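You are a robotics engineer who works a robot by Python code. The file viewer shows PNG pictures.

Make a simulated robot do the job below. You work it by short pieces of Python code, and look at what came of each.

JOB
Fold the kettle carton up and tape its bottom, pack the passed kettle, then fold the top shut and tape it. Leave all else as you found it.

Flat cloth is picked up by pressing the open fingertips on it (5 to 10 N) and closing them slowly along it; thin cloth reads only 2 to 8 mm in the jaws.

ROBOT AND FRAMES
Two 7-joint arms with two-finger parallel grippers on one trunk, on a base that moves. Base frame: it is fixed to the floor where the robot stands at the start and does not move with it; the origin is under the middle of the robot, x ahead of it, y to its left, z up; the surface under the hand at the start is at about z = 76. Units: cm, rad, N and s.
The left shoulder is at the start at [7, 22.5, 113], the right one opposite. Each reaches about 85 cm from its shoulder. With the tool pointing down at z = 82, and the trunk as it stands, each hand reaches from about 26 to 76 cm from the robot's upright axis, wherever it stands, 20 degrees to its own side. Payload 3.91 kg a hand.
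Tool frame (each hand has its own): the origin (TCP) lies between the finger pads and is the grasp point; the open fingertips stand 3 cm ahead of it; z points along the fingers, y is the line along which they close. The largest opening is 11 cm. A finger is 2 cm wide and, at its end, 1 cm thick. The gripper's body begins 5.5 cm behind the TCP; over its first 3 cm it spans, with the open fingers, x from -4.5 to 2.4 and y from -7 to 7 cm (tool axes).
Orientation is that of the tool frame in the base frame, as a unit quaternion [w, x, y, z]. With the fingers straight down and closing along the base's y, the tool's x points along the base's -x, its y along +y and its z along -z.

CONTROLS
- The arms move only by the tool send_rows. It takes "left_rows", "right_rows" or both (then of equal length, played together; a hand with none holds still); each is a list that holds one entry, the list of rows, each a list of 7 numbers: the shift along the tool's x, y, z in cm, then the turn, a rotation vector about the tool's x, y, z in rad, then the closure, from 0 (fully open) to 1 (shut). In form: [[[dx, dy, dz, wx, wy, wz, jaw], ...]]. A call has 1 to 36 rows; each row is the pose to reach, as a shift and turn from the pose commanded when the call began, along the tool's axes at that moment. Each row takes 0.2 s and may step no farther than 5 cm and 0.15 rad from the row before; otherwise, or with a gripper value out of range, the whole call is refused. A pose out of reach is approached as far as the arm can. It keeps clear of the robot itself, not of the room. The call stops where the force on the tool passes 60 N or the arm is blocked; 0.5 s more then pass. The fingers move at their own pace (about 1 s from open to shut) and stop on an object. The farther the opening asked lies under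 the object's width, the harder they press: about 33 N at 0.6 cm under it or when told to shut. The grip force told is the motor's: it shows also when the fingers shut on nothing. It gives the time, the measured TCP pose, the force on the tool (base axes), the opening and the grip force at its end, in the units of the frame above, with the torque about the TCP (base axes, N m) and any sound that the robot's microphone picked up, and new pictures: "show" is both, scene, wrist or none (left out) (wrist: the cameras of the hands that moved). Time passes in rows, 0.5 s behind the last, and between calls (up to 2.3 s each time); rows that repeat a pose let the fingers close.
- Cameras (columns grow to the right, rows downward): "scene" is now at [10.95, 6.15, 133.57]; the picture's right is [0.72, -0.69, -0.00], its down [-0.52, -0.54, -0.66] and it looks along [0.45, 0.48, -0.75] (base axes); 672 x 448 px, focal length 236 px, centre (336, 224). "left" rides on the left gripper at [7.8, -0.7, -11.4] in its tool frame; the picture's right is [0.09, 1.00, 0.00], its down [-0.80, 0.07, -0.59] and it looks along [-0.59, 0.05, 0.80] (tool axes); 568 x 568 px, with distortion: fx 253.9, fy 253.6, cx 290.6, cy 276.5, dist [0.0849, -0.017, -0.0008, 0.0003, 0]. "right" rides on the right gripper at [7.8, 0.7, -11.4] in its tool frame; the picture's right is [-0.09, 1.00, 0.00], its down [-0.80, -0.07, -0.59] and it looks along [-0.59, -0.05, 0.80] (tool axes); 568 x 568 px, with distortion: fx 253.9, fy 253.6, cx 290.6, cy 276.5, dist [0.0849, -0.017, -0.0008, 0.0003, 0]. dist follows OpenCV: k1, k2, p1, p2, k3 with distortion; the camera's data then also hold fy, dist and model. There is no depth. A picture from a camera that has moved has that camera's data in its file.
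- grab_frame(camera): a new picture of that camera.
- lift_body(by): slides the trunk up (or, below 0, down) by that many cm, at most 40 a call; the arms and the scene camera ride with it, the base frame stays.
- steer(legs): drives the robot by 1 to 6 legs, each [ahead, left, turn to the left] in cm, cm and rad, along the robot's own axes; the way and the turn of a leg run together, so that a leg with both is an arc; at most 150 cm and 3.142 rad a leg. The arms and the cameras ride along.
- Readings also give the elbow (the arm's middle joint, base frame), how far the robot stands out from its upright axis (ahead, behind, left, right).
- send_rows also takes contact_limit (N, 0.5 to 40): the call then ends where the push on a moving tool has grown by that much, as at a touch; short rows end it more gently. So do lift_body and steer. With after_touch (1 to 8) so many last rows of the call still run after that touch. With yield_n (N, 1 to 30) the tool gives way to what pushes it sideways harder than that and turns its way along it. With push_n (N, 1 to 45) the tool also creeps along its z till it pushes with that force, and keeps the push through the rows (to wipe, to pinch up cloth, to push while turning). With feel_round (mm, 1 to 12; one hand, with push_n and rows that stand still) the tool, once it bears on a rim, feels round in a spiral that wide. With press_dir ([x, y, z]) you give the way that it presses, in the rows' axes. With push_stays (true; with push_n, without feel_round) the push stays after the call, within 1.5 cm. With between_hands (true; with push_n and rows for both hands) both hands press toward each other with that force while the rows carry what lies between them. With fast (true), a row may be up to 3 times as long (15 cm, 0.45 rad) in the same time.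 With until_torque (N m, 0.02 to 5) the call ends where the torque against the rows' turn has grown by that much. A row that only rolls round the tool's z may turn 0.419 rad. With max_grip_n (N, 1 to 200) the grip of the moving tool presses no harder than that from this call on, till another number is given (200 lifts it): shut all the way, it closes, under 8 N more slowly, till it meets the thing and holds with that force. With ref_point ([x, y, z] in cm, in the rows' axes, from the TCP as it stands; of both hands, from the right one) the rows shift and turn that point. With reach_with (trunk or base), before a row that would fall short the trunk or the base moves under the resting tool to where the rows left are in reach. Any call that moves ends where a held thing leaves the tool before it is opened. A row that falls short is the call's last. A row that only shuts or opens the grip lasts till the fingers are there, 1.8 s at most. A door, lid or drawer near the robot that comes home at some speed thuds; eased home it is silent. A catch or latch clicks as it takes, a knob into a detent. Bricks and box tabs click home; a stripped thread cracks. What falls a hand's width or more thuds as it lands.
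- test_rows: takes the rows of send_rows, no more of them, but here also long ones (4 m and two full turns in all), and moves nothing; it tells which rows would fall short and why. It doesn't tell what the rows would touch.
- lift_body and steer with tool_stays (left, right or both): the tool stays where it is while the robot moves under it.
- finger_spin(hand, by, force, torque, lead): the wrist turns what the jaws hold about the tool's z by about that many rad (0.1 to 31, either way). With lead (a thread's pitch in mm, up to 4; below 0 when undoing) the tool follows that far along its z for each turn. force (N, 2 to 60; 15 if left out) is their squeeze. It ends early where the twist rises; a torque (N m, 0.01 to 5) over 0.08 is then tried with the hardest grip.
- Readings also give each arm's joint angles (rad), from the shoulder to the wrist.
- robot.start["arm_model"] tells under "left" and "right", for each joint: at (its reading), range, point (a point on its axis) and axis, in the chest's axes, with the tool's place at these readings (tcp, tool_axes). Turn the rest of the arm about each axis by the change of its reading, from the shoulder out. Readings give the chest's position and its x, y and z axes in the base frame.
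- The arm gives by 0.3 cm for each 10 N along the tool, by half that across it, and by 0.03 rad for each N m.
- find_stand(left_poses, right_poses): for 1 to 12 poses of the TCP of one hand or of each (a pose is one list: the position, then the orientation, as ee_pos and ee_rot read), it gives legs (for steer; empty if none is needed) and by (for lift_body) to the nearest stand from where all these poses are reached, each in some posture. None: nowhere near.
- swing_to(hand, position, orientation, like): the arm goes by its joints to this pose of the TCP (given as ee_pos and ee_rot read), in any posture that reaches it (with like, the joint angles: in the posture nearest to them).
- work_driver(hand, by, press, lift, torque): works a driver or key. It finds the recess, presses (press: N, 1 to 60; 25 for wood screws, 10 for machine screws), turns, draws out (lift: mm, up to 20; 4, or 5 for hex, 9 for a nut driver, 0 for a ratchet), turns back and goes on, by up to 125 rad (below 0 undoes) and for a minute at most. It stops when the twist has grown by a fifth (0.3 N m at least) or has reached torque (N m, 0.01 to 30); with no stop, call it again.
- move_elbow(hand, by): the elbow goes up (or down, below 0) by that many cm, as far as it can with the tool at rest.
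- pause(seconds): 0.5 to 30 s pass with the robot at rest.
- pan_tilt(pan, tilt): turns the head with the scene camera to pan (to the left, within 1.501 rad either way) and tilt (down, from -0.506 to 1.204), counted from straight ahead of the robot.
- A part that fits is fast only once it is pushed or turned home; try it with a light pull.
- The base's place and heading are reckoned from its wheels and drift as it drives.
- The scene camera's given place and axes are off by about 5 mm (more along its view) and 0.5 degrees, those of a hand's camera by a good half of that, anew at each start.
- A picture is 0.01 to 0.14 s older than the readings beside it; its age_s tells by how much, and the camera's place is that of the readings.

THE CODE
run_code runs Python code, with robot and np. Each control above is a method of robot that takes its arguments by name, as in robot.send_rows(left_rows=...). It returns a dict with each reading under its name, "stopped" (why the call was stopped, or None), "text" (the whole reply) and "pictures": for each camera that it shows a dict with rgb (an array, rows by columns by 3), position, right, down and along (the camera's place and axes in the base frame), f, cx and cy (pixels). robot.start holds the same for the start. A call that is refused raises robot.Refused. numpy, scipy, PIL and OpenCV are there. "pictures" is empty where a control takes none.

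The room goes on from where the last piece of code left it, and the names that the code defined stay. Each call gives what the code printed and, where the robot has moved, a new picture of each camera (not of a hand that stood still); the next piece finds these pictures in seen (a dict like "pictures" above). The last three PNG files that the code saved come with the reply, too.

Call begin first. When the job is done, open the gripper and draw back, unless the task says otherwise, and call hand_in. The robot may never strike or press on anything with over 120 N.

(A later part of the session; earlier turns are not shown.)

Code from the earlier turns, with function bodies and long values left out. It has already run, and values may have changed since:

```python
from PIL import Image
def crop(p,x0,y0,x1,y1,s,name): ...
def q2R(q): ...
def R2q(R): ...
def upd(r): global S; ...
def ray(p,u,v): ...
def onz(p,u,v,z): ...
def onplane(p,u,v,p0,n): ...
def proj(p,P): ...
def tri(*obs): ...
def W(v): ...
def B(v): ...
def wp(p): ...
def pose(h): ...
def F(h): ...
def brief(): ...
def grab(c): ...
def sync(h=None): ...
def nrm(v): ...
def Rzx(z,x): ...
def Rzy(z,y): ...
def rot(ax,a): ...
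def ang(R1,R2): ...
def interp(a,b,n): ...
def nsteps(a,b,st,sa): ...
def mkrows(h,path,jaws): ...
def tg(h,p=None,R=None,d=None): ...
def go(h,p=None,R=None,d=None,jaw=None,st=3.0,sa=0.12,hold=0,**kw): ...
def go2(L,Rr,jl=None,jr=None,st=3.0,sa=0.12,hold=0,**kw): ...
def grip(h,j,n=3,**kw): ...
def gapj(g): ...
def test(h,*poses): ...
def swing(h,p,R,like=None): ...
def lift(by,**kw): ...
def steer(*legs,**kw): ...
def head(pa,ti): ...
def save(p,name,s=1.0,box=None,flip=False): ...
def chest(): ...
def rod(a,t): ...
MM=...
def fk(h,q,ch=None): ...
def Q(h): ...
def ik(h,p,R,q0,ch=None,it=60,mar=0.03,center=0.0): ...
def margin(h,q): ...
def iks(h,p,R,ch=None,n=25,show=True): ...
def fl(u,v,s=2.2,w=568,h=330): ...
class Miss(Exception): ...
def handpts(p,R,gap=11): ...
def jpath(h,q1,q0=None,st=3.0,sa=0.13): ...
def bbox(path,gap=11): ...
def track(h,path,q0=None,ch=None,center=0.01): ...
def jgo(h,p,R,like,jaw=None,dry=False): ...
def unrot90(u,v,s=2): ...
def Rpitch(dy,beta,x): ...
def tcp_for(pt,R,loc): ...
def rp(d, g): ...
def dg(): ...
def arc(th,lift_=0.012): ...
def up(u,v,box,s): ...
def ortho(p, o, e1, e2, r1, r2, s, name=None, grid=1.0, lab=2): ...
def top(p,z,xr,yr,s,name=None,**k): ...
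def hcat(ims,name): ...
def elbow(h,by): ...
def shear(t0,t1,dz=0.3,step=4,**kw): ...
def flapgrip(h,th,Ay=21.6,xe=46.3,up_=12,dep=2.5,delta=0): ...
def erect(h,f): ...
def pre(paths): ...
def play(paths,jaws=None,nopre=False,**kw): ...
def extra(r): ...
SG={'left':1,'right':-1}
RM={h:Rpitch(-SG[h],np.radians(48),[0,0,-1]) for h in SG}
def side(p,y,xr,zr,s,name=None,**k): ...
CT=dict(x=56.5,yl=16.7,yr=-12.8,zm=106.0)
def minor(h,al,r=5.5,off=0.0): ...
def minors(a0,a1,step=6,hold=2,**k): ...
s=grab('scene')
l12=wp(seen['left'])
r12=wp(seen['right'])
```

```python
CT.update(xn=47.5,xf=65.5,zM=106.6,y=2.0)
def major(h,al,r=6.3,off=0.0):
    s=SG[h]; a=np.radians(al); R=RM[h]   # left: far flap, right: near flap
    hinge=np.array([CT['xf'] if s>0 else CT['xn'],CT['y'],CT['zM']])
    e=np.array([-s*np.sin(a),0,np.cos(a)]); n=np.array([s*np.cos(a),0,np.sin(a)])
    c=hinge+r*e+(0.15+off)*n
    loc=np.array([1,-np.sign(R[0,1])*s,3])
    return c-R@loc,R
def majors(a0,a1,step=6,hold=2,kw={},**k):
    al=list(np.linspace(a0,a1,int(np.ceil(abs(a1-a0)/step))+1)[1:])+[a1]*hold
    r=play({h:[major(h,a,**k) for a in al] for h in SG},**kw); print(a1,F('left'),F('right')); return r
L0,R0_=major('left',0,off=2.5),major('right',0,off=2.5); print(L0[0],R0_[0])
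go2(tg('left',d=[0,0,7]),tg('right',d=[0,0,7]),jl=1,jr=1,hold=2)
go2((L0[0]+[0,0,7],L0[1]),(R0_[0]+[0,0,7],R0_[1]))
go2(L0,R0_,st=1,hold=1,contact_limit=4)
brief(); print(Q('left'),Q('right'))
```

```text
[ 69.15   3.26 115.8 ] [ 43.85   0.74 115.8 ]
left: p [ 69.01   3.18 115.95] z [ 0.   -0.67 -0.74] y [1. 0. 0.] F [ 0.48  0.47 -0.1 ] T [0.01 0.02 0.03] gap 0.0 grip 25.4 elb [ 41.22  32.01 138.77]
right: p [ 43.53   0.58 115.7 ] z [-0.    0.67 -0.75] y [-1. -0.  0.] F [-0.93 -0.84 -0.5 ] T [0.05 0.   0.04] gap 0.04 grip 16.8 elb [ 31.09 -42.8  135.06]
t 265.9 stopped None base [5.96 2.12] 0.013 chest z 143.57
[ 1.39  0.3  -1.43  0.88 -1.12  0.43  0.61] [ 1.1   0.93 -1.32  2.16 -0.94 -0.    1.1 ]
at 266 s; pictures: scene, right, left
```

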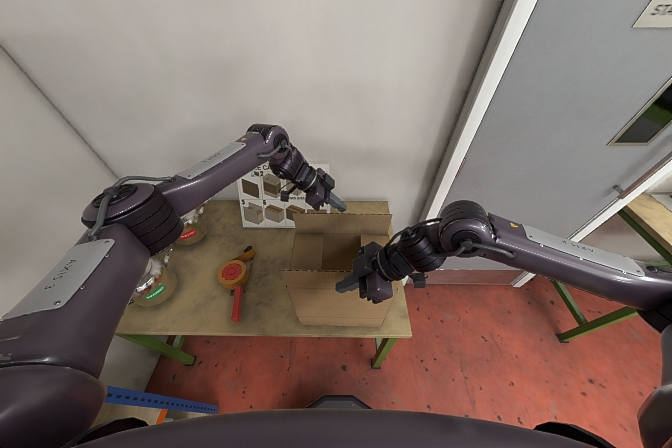

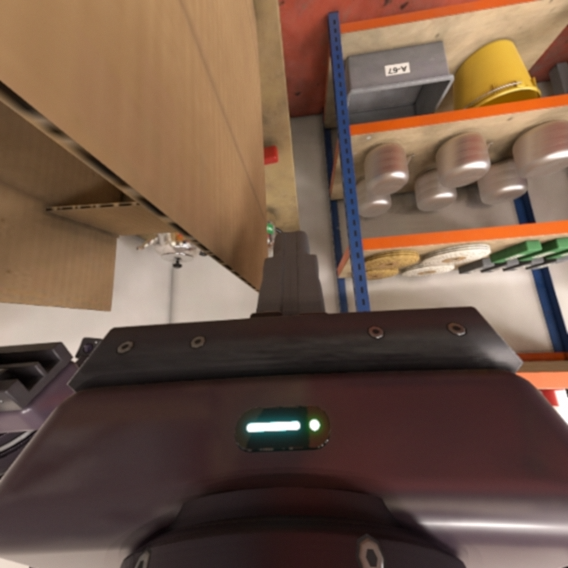

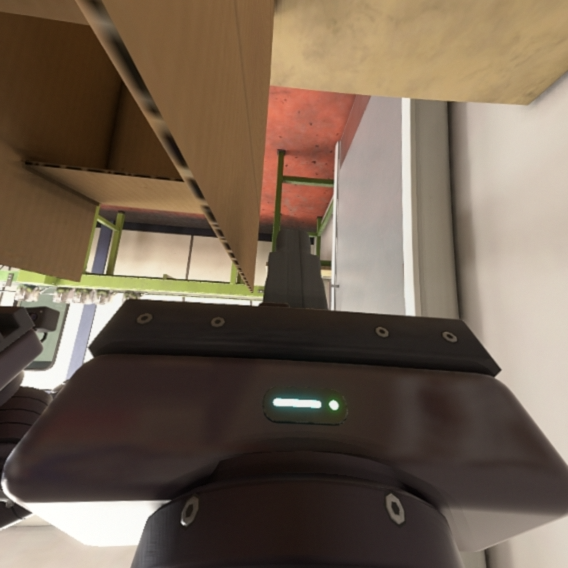

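```python
def major(h,al,r=6.3,off=0.0):
    s=SG[h]; a=np.radians(al); R=RM[h]   # left: far flap, right: near flap
    hinge=np.array([CT['xf'] if s>0 else CT['xn'],CT['y']+2*s,CT['zM']])
    e=np.array([-s*np.sin(a),0,np.cos(a)]); n=np.array([s*np.cos(a),0,np.sin(a)])
    c=hinge+r*e+(0.15+off)*n
    loc=np.array([1,-np.sign(R[0,1])*s,3])
    return c-R@loc,R
go2(major('left',0,off=2),major('right',0,off=2),st=1)
go2(major('left',0),major('right',0),st=0.4,hold=2); print(F('left'),F('right'))
majors(0,20,step=4); majors(20,45,step=4)
```

```text
[0.99 0.71 0.3 ] [-2.11 -1.17 -0.9 ]
20 [5.61 2.7  0.6 ] [-5.61 -3.01  3.9 ]
45 [20.77  3.32 10.  ] [-21.49  -5.4   21.6 ]
at 272 s; pictures: scene, right, left
```

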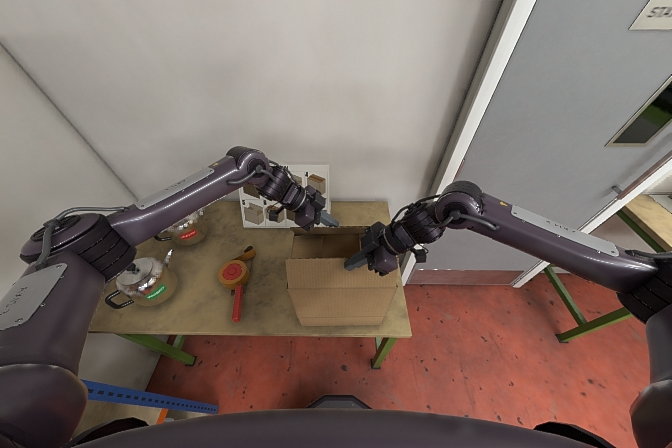

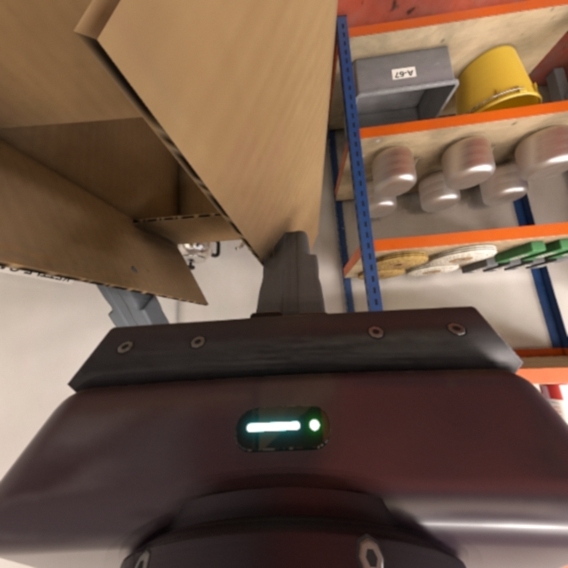

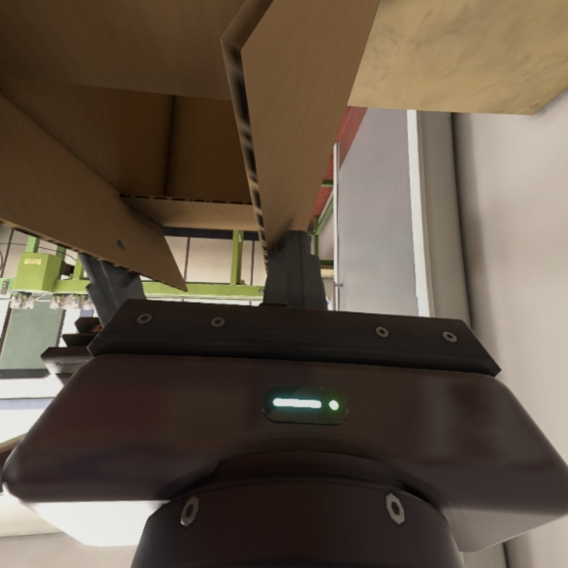

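```python
lj=wp(seen['left']); rj=wp(seen['right'])
majors(45,30,step=4); majors(30,0,step=4)
go2(major('left',0,off=2),major('right',0,off=2),st=1,hold=1)
brief()
hcat([Image.fromarray(lj['rgb']).crop((0,100,320,320)).resize((960,660),Image.BICUBIC).rotate(180)],'a.png')
```

```text
30 [1.95 1.33 1.5 ] [-1.36 -2.38  0.8 ]
0 [ 0.25 -0.19 -0.7 ] [-0.68 -0.72  0.6 ]
left: p [ 68.55   5.25 115.88] z [ 0.   -0.67 -0.74] y [1. 0. 0.] F [0.76 0.05 0.2 ] T [-0.01 -0.02 -0.02] gap 0.0 grip 24.9 elb [ 40.91  33.95 138.69]
right: p [ 44.14  -1.3  115.62] z [-0.    0.67 -0.74] y [-1. -0. -0.] F [ 0.88 -0.52  0.8 ] T [ 0.   -0.02 -0.02] gap 0.04 grip 16.5 elb [ 29.42 -44.22 135.82]
t 277.0 stopped None base [5.96 2.12] 0.013 chest z 143.86
at 277 s; pictures: scene, right, left, a.png
```

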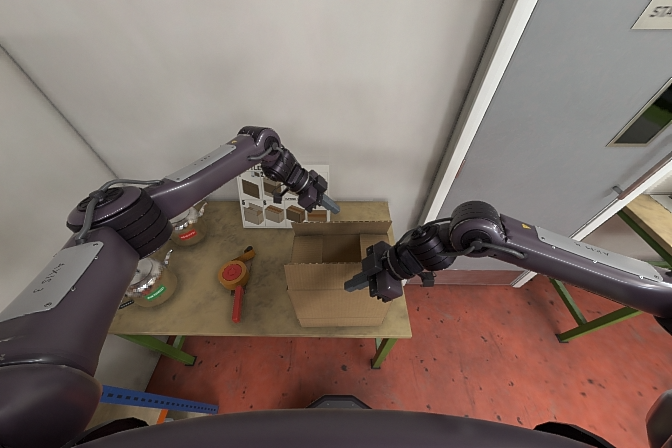

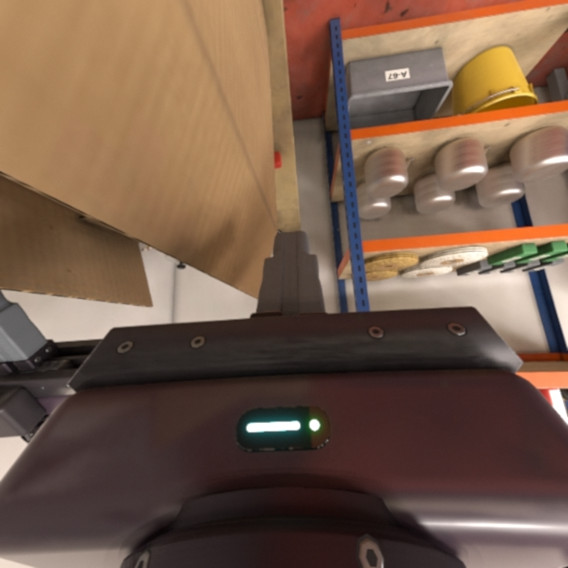

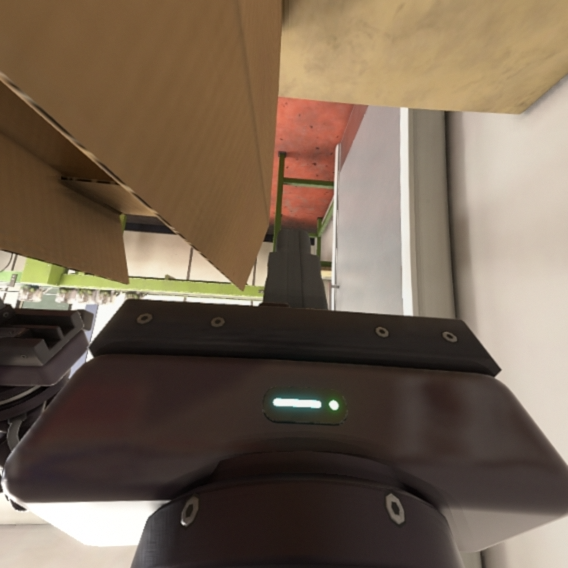

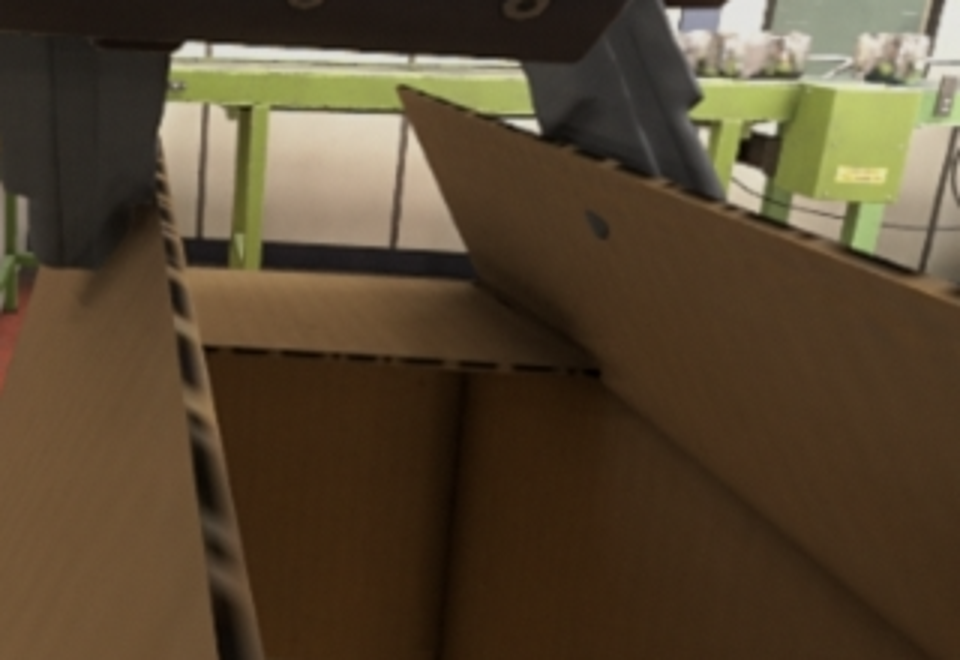

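```python
go2(tg('left',d=[0,0,7]),tg('right',d=[0,0,7]))
go2((np.array([56.5,23,121.]),RM['left']),(np.array([56.5,-19,121.]),RM['right']),jl=gapj(7),jr=gapj(7))
go2((np.array([56.5,24,116.]),RM['left']),(np.array([56.5,-20,116.]),RM['right']),hold=2)
l13=grab('left'); r13=grab('right'); s13=grab('scene')
hcat([side(l13,16.5,(45,68),(98,118),28),side(r13,-12.6,(45,68),(98,118),28)],'a.png')
top(s13,114.8,(42,72),(-18,22),18,'b.png')
```

```text
at 282 s; pictures: scene, right, left, a.png, b.png
```

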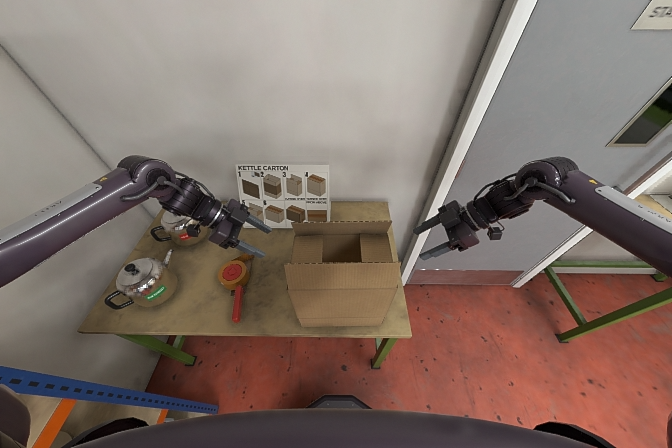

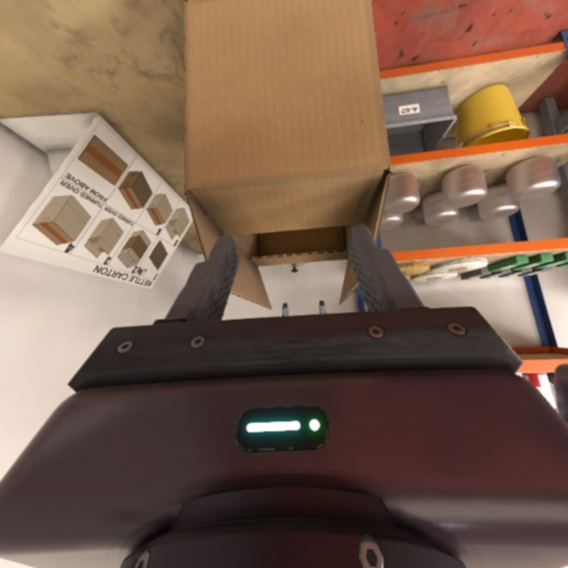

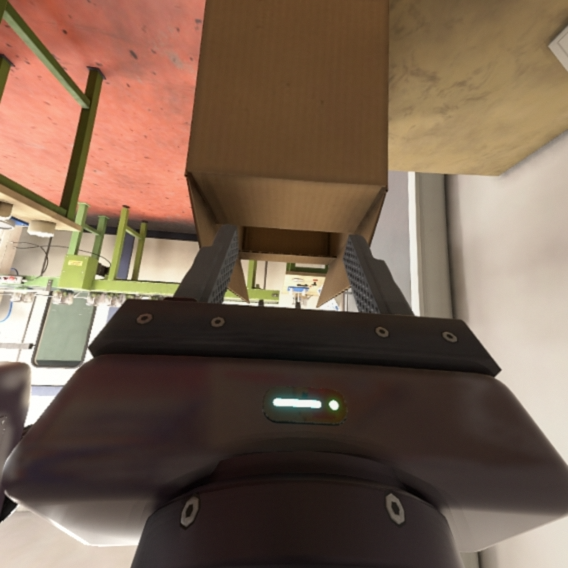

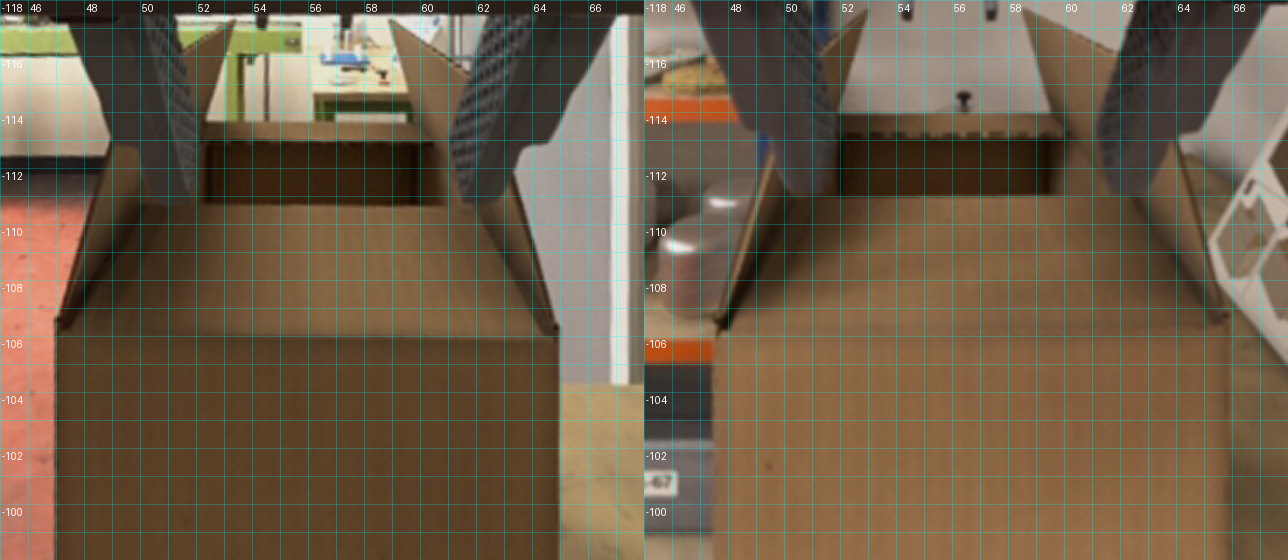

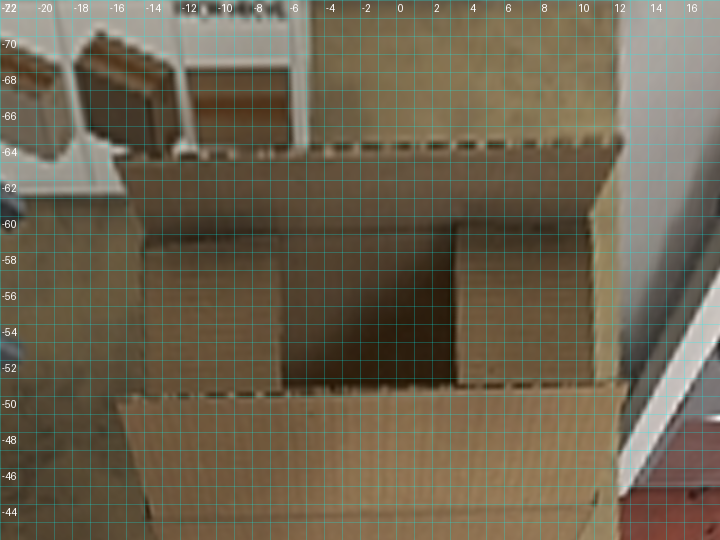

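```python
RM2={h:rot([0,0,1],0.027)@Rpitch(-SG[h],np.radians(57),[0,0,-1]) for h in SG}
CT.update(xc={'left':56.0,'right':56.75},yl=16.6,yr=-12.8,zm=105.9)
def minor(h,al,r=5.0,off=0.0):
    s=SG[h]; a=np.radians(al); R=RM2[h]
    hinge=np.array([CT['xc'][h],CT['yl'] if s>0 else CT['yr'],CT['zm']])
    e=np.array([0,-s*np.sin(a),np.cos(a)]); n=np.array([0,s*np.cos(a),np.sin(a)])
    c=hinge+r*e+(0.15+off)*n
    return c-R@np.array([-np.sign(R[:,0]@n),0,3]),R
def minors(a0,a1,step=6,hold=2,kw={},**k):
    al=list(np.linspace(a0,a1,int(np.ceil(abs(a1-a0)/step))+1)[1:])+[a1]*hold
    r=play({h:[minor(h,a,**k) for a in al] for h in SG},**kw); print(a1,F('left'),F('right')); return r
L,Rr=minor('left',75),minor('right',75)
go2((L[0]+[0,4,5],L[1]),(Rr[0]+[0,-4,5],Rr[1]))
r=go2(L,Rr,st=0.5,contact_limit=4)
if not r['stopped']:
    r=minors(75,120,step=4,kw=dict(contact_limit=9))
    if not r['stopped']: r=minors(120,138,step=3,kw=dict(contact_limit=6))
brief()
```

```text
120 [-0.52 -0.88  3.  ] [0.01 0.63 2.9 ]
138 [ 0.3  -3.39  3.5 ] [-0.73  4.28  4.1 ]
left: p [ 55.78  13.73 105.55] z [ 0.02 -0.55 -0.83] y [1.   0.03 0.  ] F [ 0.3  -3.39  3.5 ] T [-0.18 -0.02 -0.02] gap 6.94 grip 0.1 elb [ 32.44  45.29 134.23]
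right: p [ 56.49 -10.06 105.54] z [-0.02  0.55 -0.84] y [-1.   -0.03  0.  ] F [-0.73  4.28  4.1 ] T [ 0.13  0.1  -0.06] gap 7.01 grip 0.0 elb [ 33.41 -40.54 135.  ]
t 290.9 stopped None base [5.96 2.12] 0.013 chest z 143.73
at 291 s; pictures: scene, right, left
```

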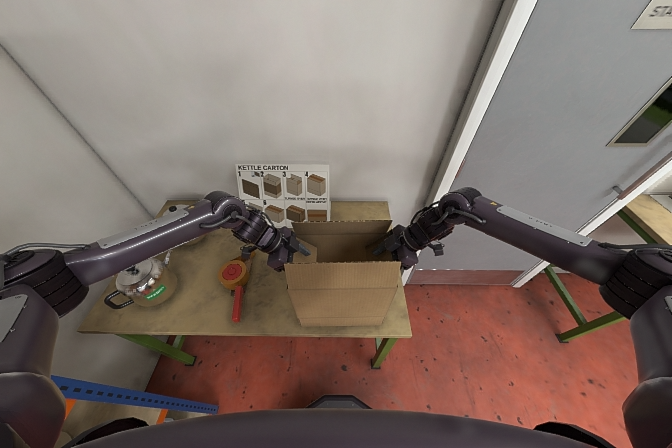

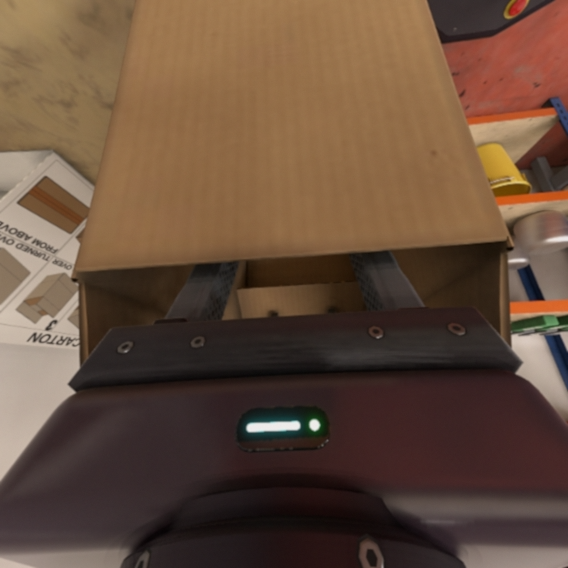

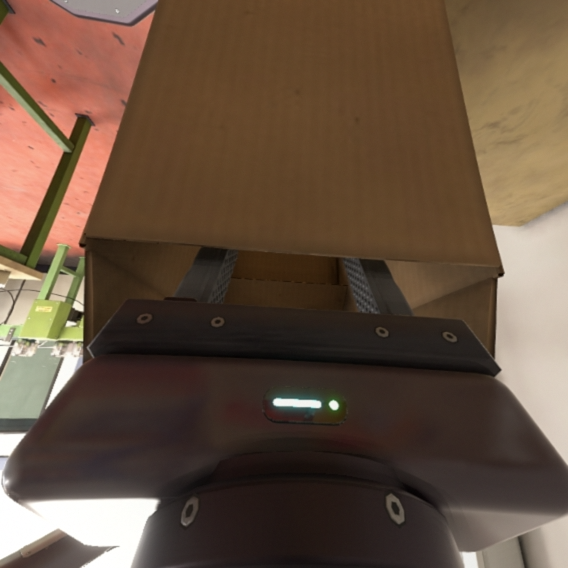

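```python
r=upd(robot.pause(seconds=2)); print(F('left'),F('right'))
r=upd(robot.pause(seconds=4)); print(F('left'),F('right'))
minors(138,75,step=7)
L,Rr=minor('left',75),minor('right',75)
go2((L[0]+[0,4,5],L[1]),(Rr[0]+[0,-4,5],Rr[1]))
go2((np.array([56.5,24,116.]),RM['left']),(np.array([56.5,-20,116.]),RM['right']),hold=2)
l14=grab('left'); r14=grab('right')
hcat([side(l14,-4.2,(45,68),(98,118),28),side(r14,8.0,(45,68),(98,118),28)],'a.png')
hcat([side(l13,-4.2,(45,68),(98,118),28),side(r13,8.0,(45,68),(98,118),28)],'b.png')
```

```text
[-0.15 -3.45  2.2 ] [-0.48  4.09  3.5 ]
[ 0.97 -2.67  2.4 ] [0.14 3.13 3.6 ]
75 [ 0.25 -0.19  0.  ] [ 0.37 -0.45  0.6 ]
at 302 s; pictures: scene, right, left, a.png, b.png
```

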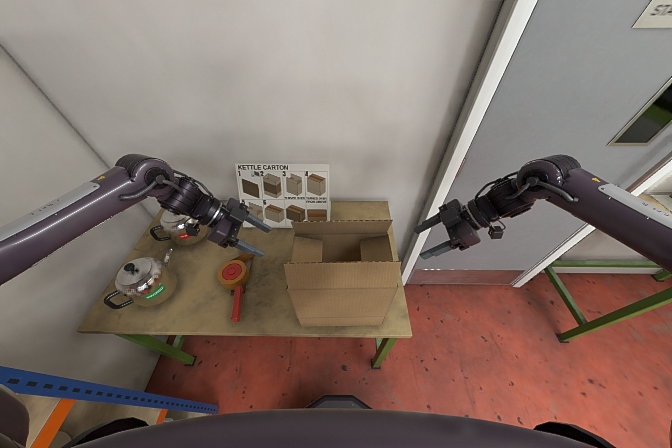

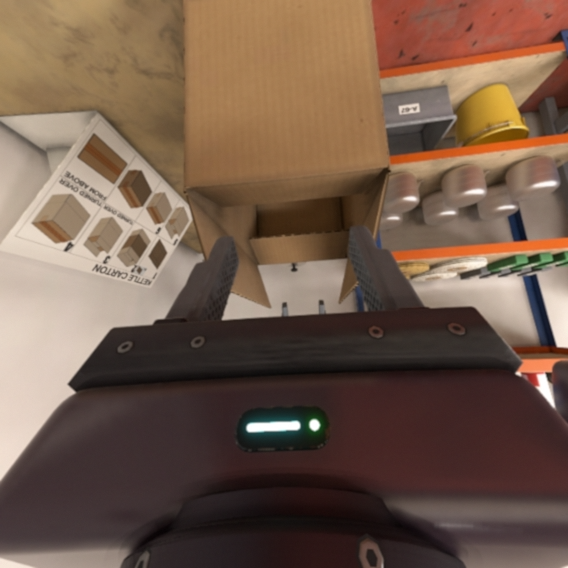

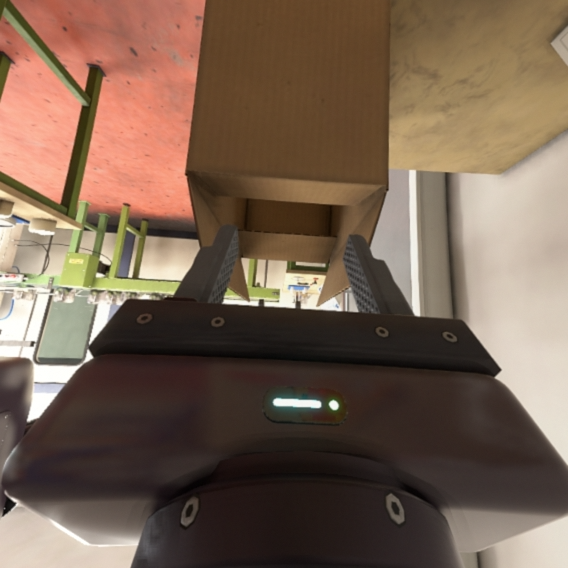

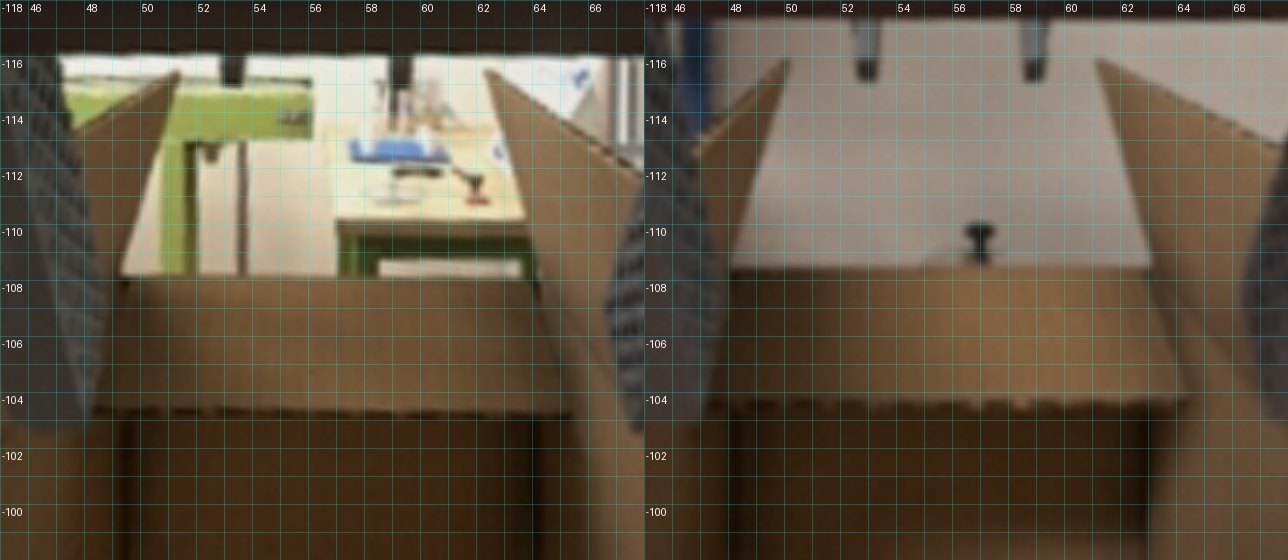

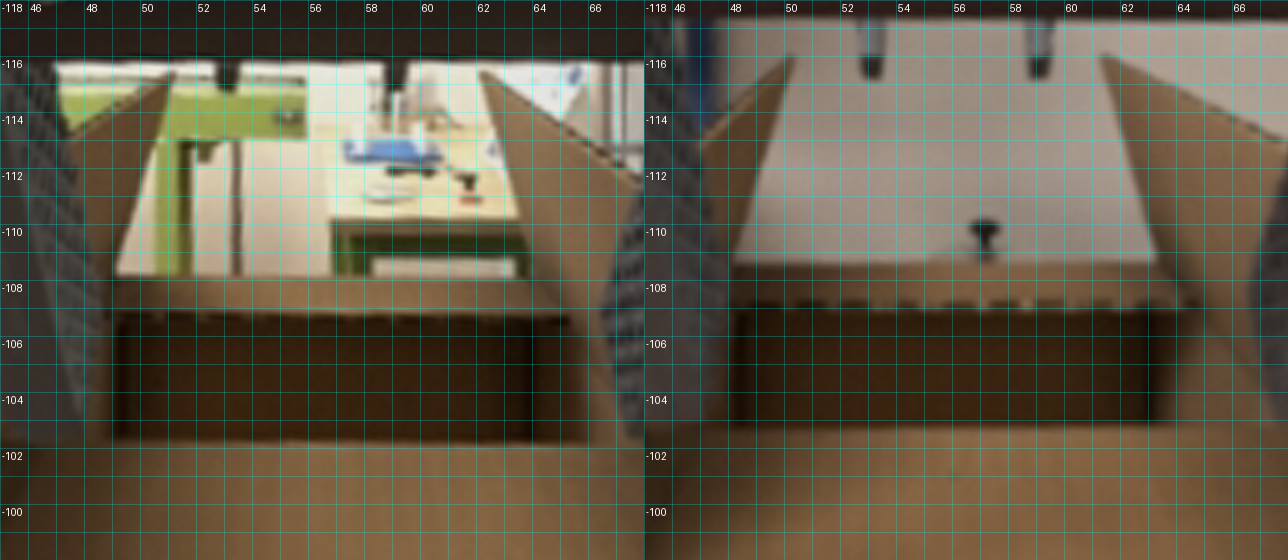

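```python
CT.update(xn=47.45,xf=65.3,zM=106.6,y=2.0)
L0,R0_=major('left',10,off=2.0),major('right',10,off=2.0)
go2(tg('left',d=[0,0,6]),tg('right',d=[0,0,6]),jl=1,jr=1,hold=3)
go2((L0[0]+[0,0,6.5],L0[1]),(R0_[0]+[0,0,6.5],R0_[1]))
r=go2(L0,R0_,st=1,hold=1,contact_limit=4)
go2(major('left',12),major('right',12),st=0.5)
for a0,a1 in ((12,35),(35,50),(50,65),(65,80)):
    r=majors(a0,a1,step=3,kw=dict(contact_limit=9))
    if r['stopped'] or max(np.linalg.norm(F(h)) for h in SG)>13: break
```

```text
35 [3.84 0.67 3.9 ] [-3.06  0.33  3.8 ]
50 [2.42 0.85 6.7 ] [-2.42  0.95  5.9 ]
65 [ 0.08 -0.67  7.6 ] [-0.29  1.59  7.9 ]
80 [-3.53 -0.99  7.3 ] [2.83 1.13 6.4 ]
at 318 s; pictures: scene, right, left
```

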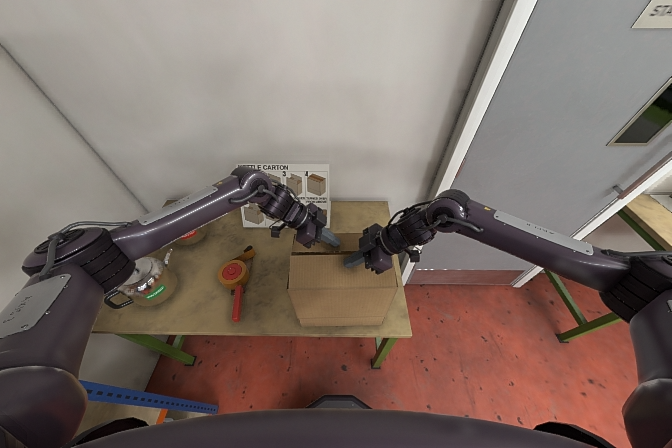

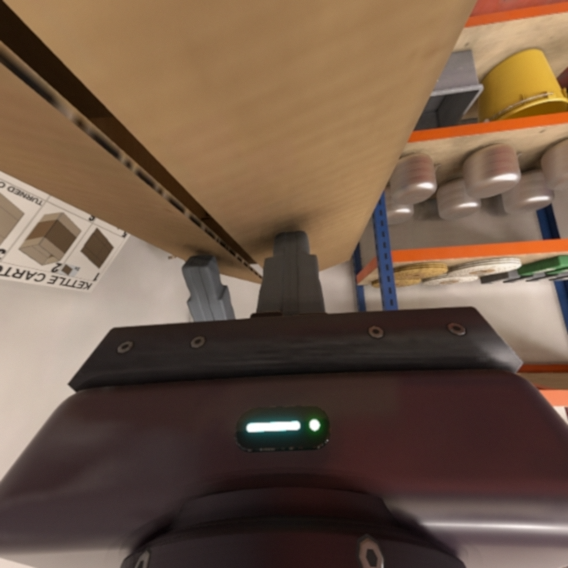

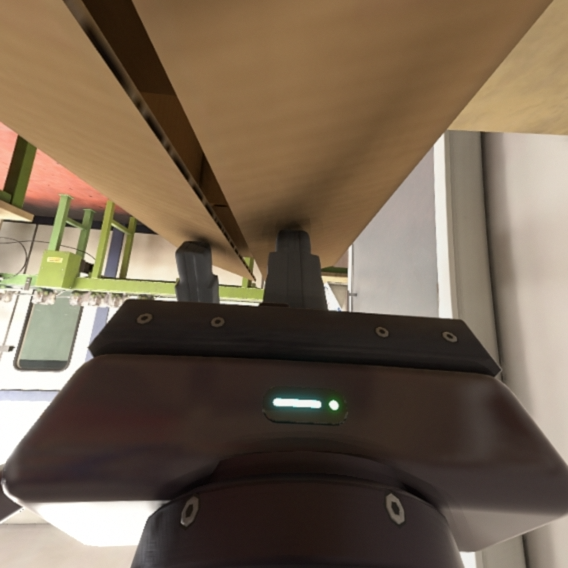

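```python
r=majors(80,88,step=2,kw=dict(contact_limit=5))
for i in range(6):
    go2(tg('left',d=[0,0,-0.2]),tg('right',d=[0,0,-0.2]),hold=3)
    print([round(float((pose(h)[0]+pose(h)[1]@[1,0,3])[2]),2) for h in SG],F('left'),F('right'))
    if min(F(h)[2] for h in SG)>10 or max(F(h)[2] for h in SG)>12.5: break
for s in (5,10,15,30):
    r=upd(robot.pause(seconds=s)); print(s,F('left'),F('right'))
```

```text
88 [-3.69 -1.15  6.5 ] [3.38 2.1  6.2 ]
[107.09, 107.17] [-4.59 -0.4   6.5 ] [3.06 1.47 5.7 ]
[106.8, 106.86] [-2.69  0.2   5.4 ] [2.37 2.24 5.6 ]
[106.66, 106.58] [-2.3   0.38  5.9 ] [2.1  0.85 5.  ]
[106.44, 106.48] [-2.14  0.54  5.5 ] [ 2.05 -0.19  4.9 ]
[106.23, 106.32] [-2.06 -0.13  6.  ] [2.69 0.12 5.2 ]
[106.22, 106.3] [-2.46  0.54  8.8 ] [1.49 0.33 9.1 ]
5 [-3.09  0.87  9.2 ] [ 1.6  -0.56  8.1 ]
10 [-2.49  0.45  9.3 ] [ 1.77 -0.09  8.  ]
15 [-1.84  1.39  9.7 ] [ 2.43 -0.64  8.9 ]
30 [-2.11  0.32  9.2 ] [ 1.32 -0.78  8.4 ]
at 385 s; pictures: scene, right, left
```

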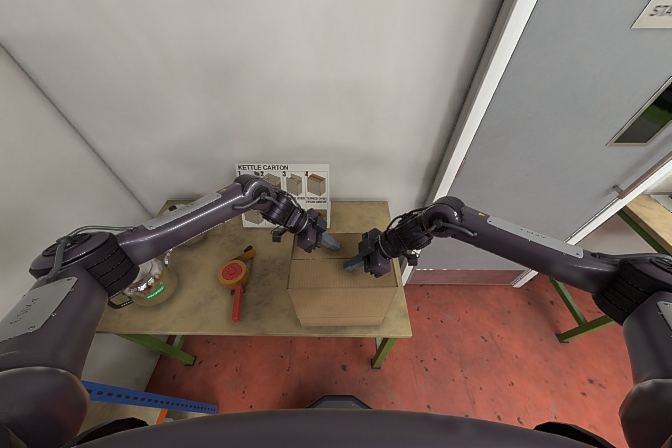

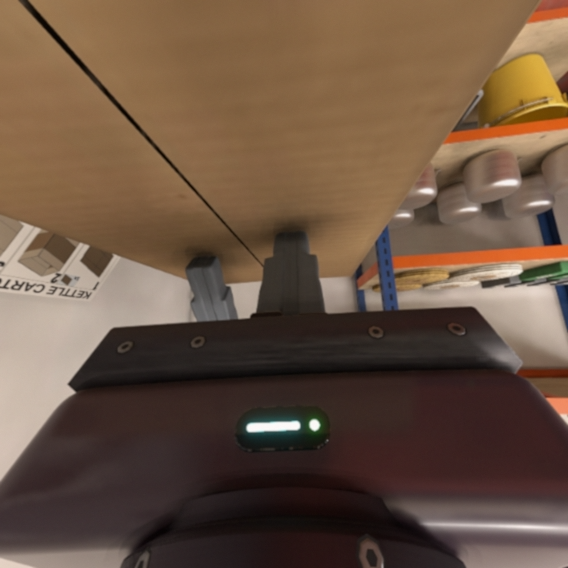

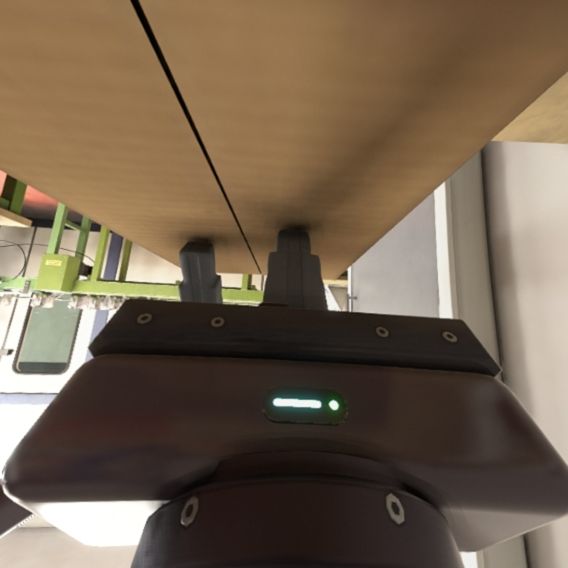

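```python
l15=wp(seen['left']); r15=wp(seen['right'])
hcat([top(l15,106.3,(45,68),(-16,14),22),top(r15,106.3,(45,68),(-10,20),22)],'b.png')
for a0,a1 in ((94,88),(88,82),(82,74),(74,62),(62,45)): majors(a0,a1,step=3)
go2(tg('left',d=[0,0,6]),tg('right',d=[0,0,6]))
go2((np.array([56.5,25,116.]),RM['left']),(np.array([56.5,-21,116.]),RM['right']),hold=3,jl=0,jr=0)
l16=grab('left'); r16=grab('right'); s16=grab('scene')
hcat([side(l16,16.5,(45,68),(98,118),28),side(r16,-12.6,(45,68),(98,118),28)],'a.png')
```

```text
88 [-1.36 -1.75  1.7 ] [0.73 0.27 2.1 ]
82 [ 1.11 -1.66  1.1 ] [-1.45  0.09 -1.  ]
74 [0.52 0.88 0.9 ] [-0.16  0.16  0.  ]
62 [-0.16 -0.16 -0.2 ] [-0.7 -0.5  0.8]
45 [ 0.02 -0.54  0.6 ] [ 0.   0.  -0.9]
at 394 s; pictures: scene, right, left, b.png, a.png
```

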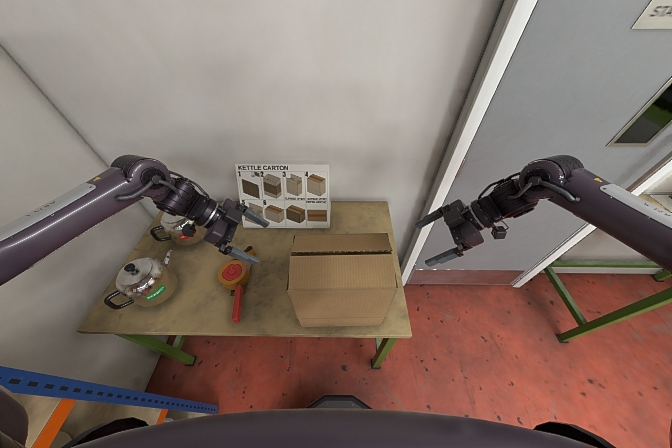

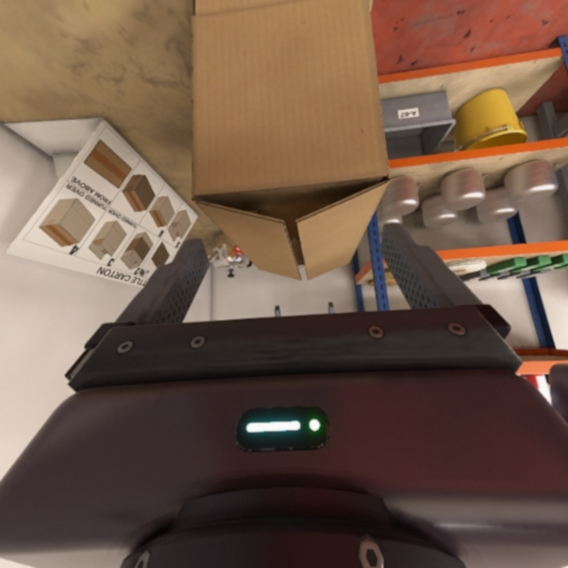

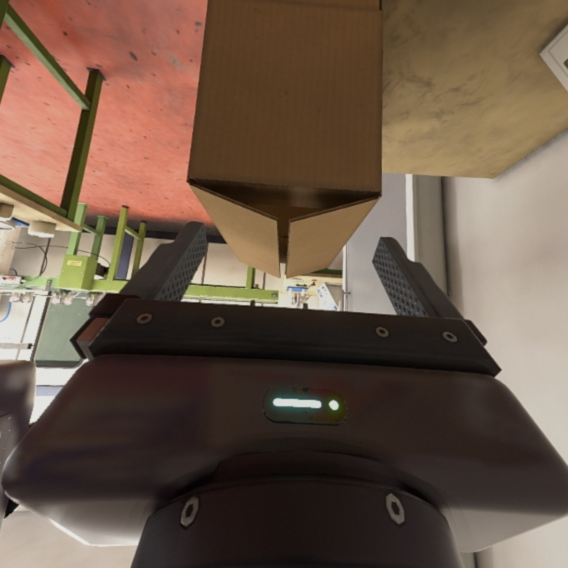

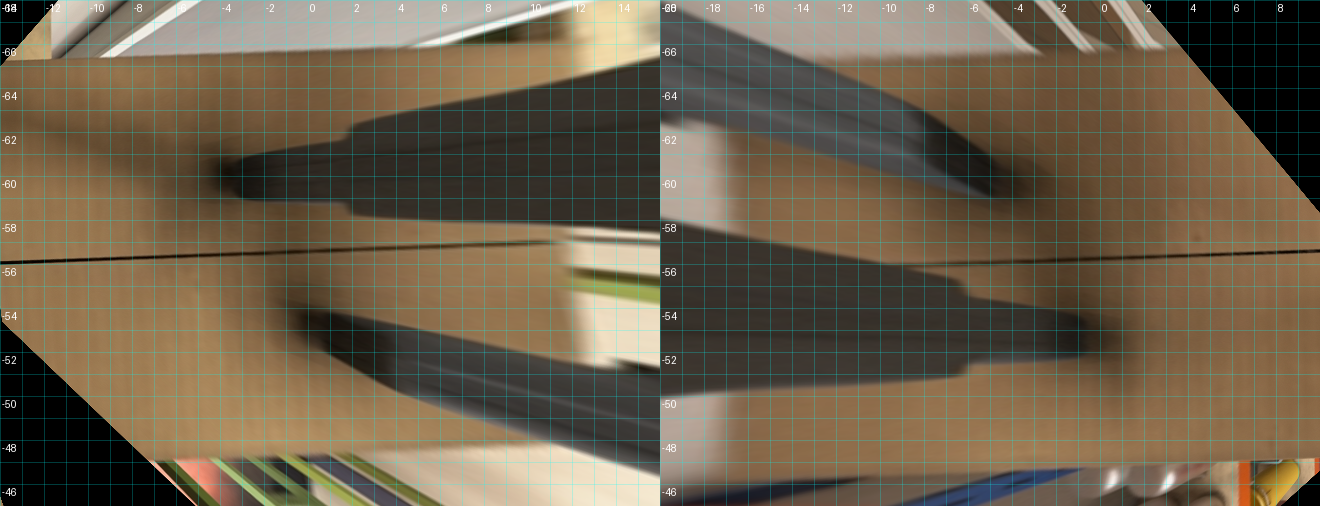

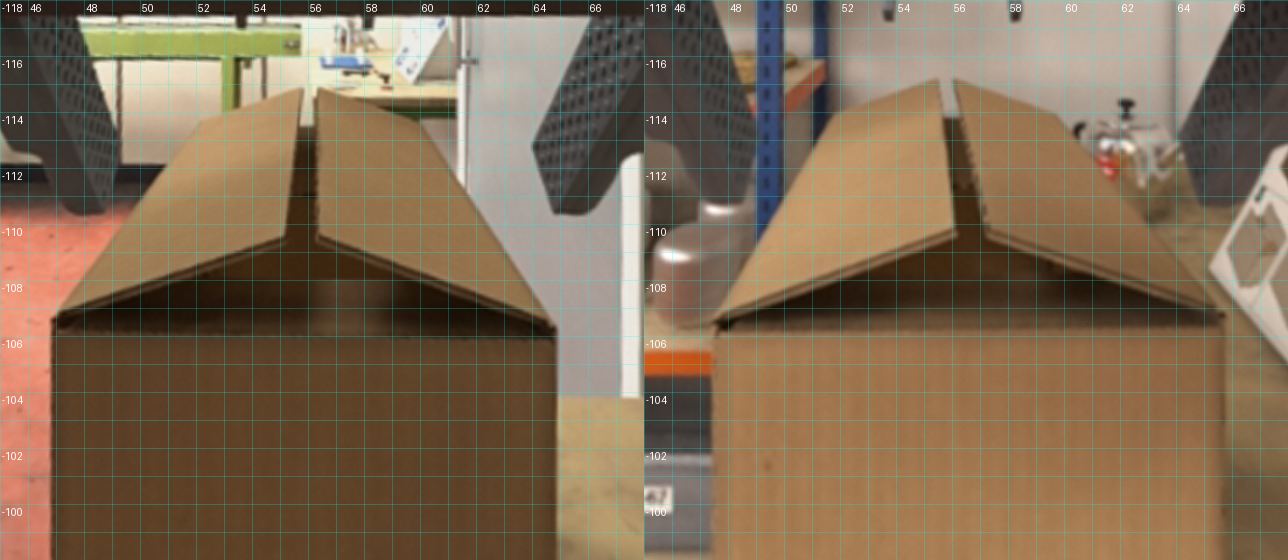

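```python
TAU=np.radians(35); hd=np.radians(8.8)
dH=np.array([np.cos(hd),np.sin(hd),0])
RG=Rzx(np.sin(TAU)*dH+[0,0,-np.cos(TAU)],dH)        # tool at pick-up
pG=np.array([56.0,40.42,79.6])
ROL=np.array([76.85,40.7,78.95]); RR_=1.17
def set_grasp(p,R):
    global G_R,G_p
    G_R=R.copy(); G_p=p-ROL      # tool pose in gun frame (gun axes = W axes at pick-up)
set_grasp(pG,RG)
BOX=dict(c=np.array([56.4,2.0]),yaw=0.033,top=106.35,hl=14.85)
def boxaxes():
    a=BOX['yaw']; return np.array([-np.sin(a),np.cos(a),0]),np.array([np.cos(a),np.sin(a),0])
def gunR(phi):
    t,hh=boxaxes(); f=np.radians(phi); u=-(np.sin(f)*t+np.cos(f)*np.array([0,0,1])); w=-hh
    return np.stack([u,np.cross(w,u),w],1)
def gunpose(s,z,phi,lat=0.0):
    t,hh=boxaxes(); c=np.r_[BOX['c'],z]+s*t+lat*hh; Rg=gunR(phi)
    return c+Rg@G_p,Rg@G_R
def nominal():
    L=BOX['hl']; T=BOX['top']; P=[]
    for z in np.linspace(T-6,T,4): P.append((-L-RR_,z,-35))
    for f in np.linspace(0,1,5)[1:]: P.append((-L-RR_*np.cos(f*np.pi/2),T+RR_*np.sin(f*np.pi/2),-35+25*f))
    for f in np.linspace(0,1,13)[1:]: P.append((-L+2*L*f,T+RR_,-10+55*max(0,(f-0.3)/0.7)))
    for f in np.linspace(0,1,5)[1:]: P.append((L+RR_*np.sin(f*np.pi/2),T+RR_*np.cos(f*np.pi/2),45+25*f))
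    for z in np.linspace(T,T-7,4)[1:]: P.append((L+RR_,z,70))
    for f in (55,40,25,10): P.append((L+RR_,T-7,f))
    return P
NP=nominal()
for xb,yb,cz in ((0,-12,138),(6,-12,138),(0,-16,138),(-5,-12,138),(0,-12,130),(0,-8,138)):
    ch=(np.array([xb,yb,cz]),np.eye(3))
    o=iks('left',*gunpose(*NP[-5]),ch,n=10,show=False)
    for q0,m,e in o[:2]:
        q,wv,mm=track('left',[gunpose(*x) for x in NP[-5::-1]],q0,ch)
        print(xb,yb,cz,'end',q0,'start',q,wv,round(mm,2),fk('left',q,ch)[2][3])
print('pickup'); 
for cz in (120,130): iks('left',pG,RG,(np.array([6,2,cz]),np.eye(3)),n=10)
```

```text
0 -12 138 end [ 0.01  0.98  0.01  1.08 -0.64  0.81  1.96] start [ 1.74 -0.37 -1.9   1.13 -1.44 -0.67  2.85] [1.15 0.12] 0.03 [ 33.65  -2.43 142.11]
0 -12 138 end [ 1.15  0.17  2.09  1.13 -0.35 -1.92 -0.43] start [ 1.09 -0.15 -1.4   1.31  0.07 -1.75  0.97] [0.51 0.03] 0.03 [ 32.88   3.89 124.8 ]
6 -12 138 end [-0.46  1.16  0.02  1.33  0.03  0.88  2.43] start [-1.12  2.54  1.36  2.22 -1.09 -0.41  2.97] [17.41  0.69] 0.03 [ 36.03  25.68 149.  ]
6 -12 138 end [ 1.1   1.29 -2.36  1.08  1.28  0.49 -2.97] start [ 1.99 -0.37 -2.01  1.53 -1.44 -0.45 -2.97] [12.52  1.12] 0.03 [ 37.93  -2.37 148.47]
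0 -16 138 end [ 0.23  1.01 -0.13  0.82 -0.79  0.93  1.83] start [-1.12  2.54  1.31  2.13 -1.11 -0.44  2.97] [16.77  0.63] 0.03 [ 30.06  21.7  148.92]
0 -16 138 end [ 0.96  0.48  2.31  0.56 -1.2  -1.86  0.36] start [ 1.07 -0.01 -1.39  1.46  0.07 -1.76  0.95] [0.35 0.02] 0.03 [ 33.18   3.89 124.1 ]
-5 -12 138 end [ 0.38  0.92 -0.21  0.8  -0.78  0.81  1.83] start [ 1.14 -0.21 -1.27  1.08 -0.4  -1.6   1.31] [0.01 0.  ] 0.03 [ 28.23   2.01 126.64]
-5 -12 138 end [ 1.08  0.26  2.12  0.82 -0.74 -1.75 -0.05] start [ 1.12 -0.2  -1.34  1.11 -0.   -1.61  0.97] [3.27 0.13] 0.03 [ 27.99   2.41 125.83]
0 -12 130 end [-0.18  1.09  0.21  1.32 -0.54  0.74  2.2 ] start [-1.12  2.54  1.56  2.25 -1.44 -0.51  2.97] [21.68  0.53] 0.03 [ 29.88  25.64 141.38]
0 -8 138 end [-0.12  0.99 -0.01  1.27 -0.41  0.73  2.12] start [ 1.1  -0.31 -1.31  1.1  -0.36 -1.71  1.32] [1.81 0.19] 0.03 [ 31.95   3.32 126.01]
0 -8 138 end [ 1.18  0.03  2.07  1.29 -0.24 -1.94 -0.55] start [ 1.1  -0.29 -1.4   1.13  0.05 -1.71  0.99] [0.59 0.03] 0.03 [ 32.01   3.73 125.78]
pickup
 q [ 0.11  1.2  -0.51  1.81 -0.59 -0.61 -1.49] m 0.70 elb [ 15.7   51.86 108.64]
 q [ 0.54  1.32 -1.05  1.82 -0.51 -0.55 -1.33] m 0.70 elb [ 18.23  52.89 112.93]
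 q [ 1.09  1.34 -1.68  1.82 -0.44 -0.51 -1.22] m 0.69 elb [ 20.31  53.02 115.98]
 q [-0.15  0.54  0.2   1.79 -0.78 -0.9  -2.14] m 0.69 elb [10.95 40.08 94.6 ]
 q [ 0.14 -0.35  0.68  1.84  0.07 -1.2   2.46] m 0.05 elb [18.23 15.09 92.  ]
 q [ 0.44  1.13 -1.13  1.55 -0.25 -0.51 -1.53] m 0.96 elb [ 19.68  50.56 117.38]
 q [ 0.93  1.15 -1.77  1.56 -0.17 -0.47 -1.3 ] m 0.80 elb [ 23.79  50.78 121.41]
 q [-0.15  0.48  0.06  1.54 -0.41 -0.73 -2.45] m 0.55 elb [ 10.66  38.15 103.52]
 q [ 0.01 -0.16  0.59  1.55 -0.22 -0.91  2.88] m 0.12 elb [ 14.6   20.75 100.29]
at 394 s; pictures: none, as the robot has not moved
```

```python
import time,copy
for h in MM: MM[h]['rg']=MM[h]['rg'].copy(); MM[h]['rg'][1,0]=-0.15   # keep upper arm off the trunk
def chp(xb,yb,hdg,cz): return (np.array([xb,yb,cz],float),rot([0,0,1],hdg))
def evalrun(h,poses,ch,seeds):
    best=None
    for q0 in seeds:
        q,ep,ea,pts=ik(h,*poses[0],q0,ch,it=60,center=0.02)
        if ep>0.2 or ea>0.02: continue
        qs=[q];ok=True
        for p,R in poses[1:]:
            q,ep,ea,pts=ik(h,p,R,q,ch,it=25,center=0.02); qs.append(q)
            if ep>0.2 or ea>0.02: ok=False;break
        if ok:
            qs=np.array(qs); m=min(margin(h,x) for x in qs); jump=np.abs(np.diff(qs,axis=0)).max() if len(qs)>1 else 0
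            if best is None or m>best[0]: best=(m,jump,qs)
    return best
t0=time.time(); res=[]
sub=NP[::-1][::2]+[NP[0]]
for tau in (25,35):
  ta=np.radians(tau); zz=np.sin(ta)*dH+[0,0,-np.cos(ta)]
  for side_ in (1,-1):
    set_grasp(pG,Rzx(zz,side_*dH)); poses=[gunpose(*x) for x in sub]
    for hdg in (0,-0.35,-0.7):
      for xb,yb in ((0,-20),(8,-20),(0,-8),(8,-8),(8,4),(0,4),(14,14),(6,14)):
        ch=chp(xb,yb,hdg,135)
        b=evalrun('left',poses,ch,[[0.2,1,-0.3,1.1,-0.5,0.7,2.0 if side_>0 else -1.1]])
        if b: res.append((round(b[0],2),round(b[1],2),tau,side_,hdg,xb,yb,b[2][0],b[2][-1]))
res.sort(key=lambda r:-r[0])
for r_ in res[:20]: print(*r_)
print(time.time()-t0)
```

```text
4.86144495010376
at 394 s; pictures: none, as the robot has not moved
```

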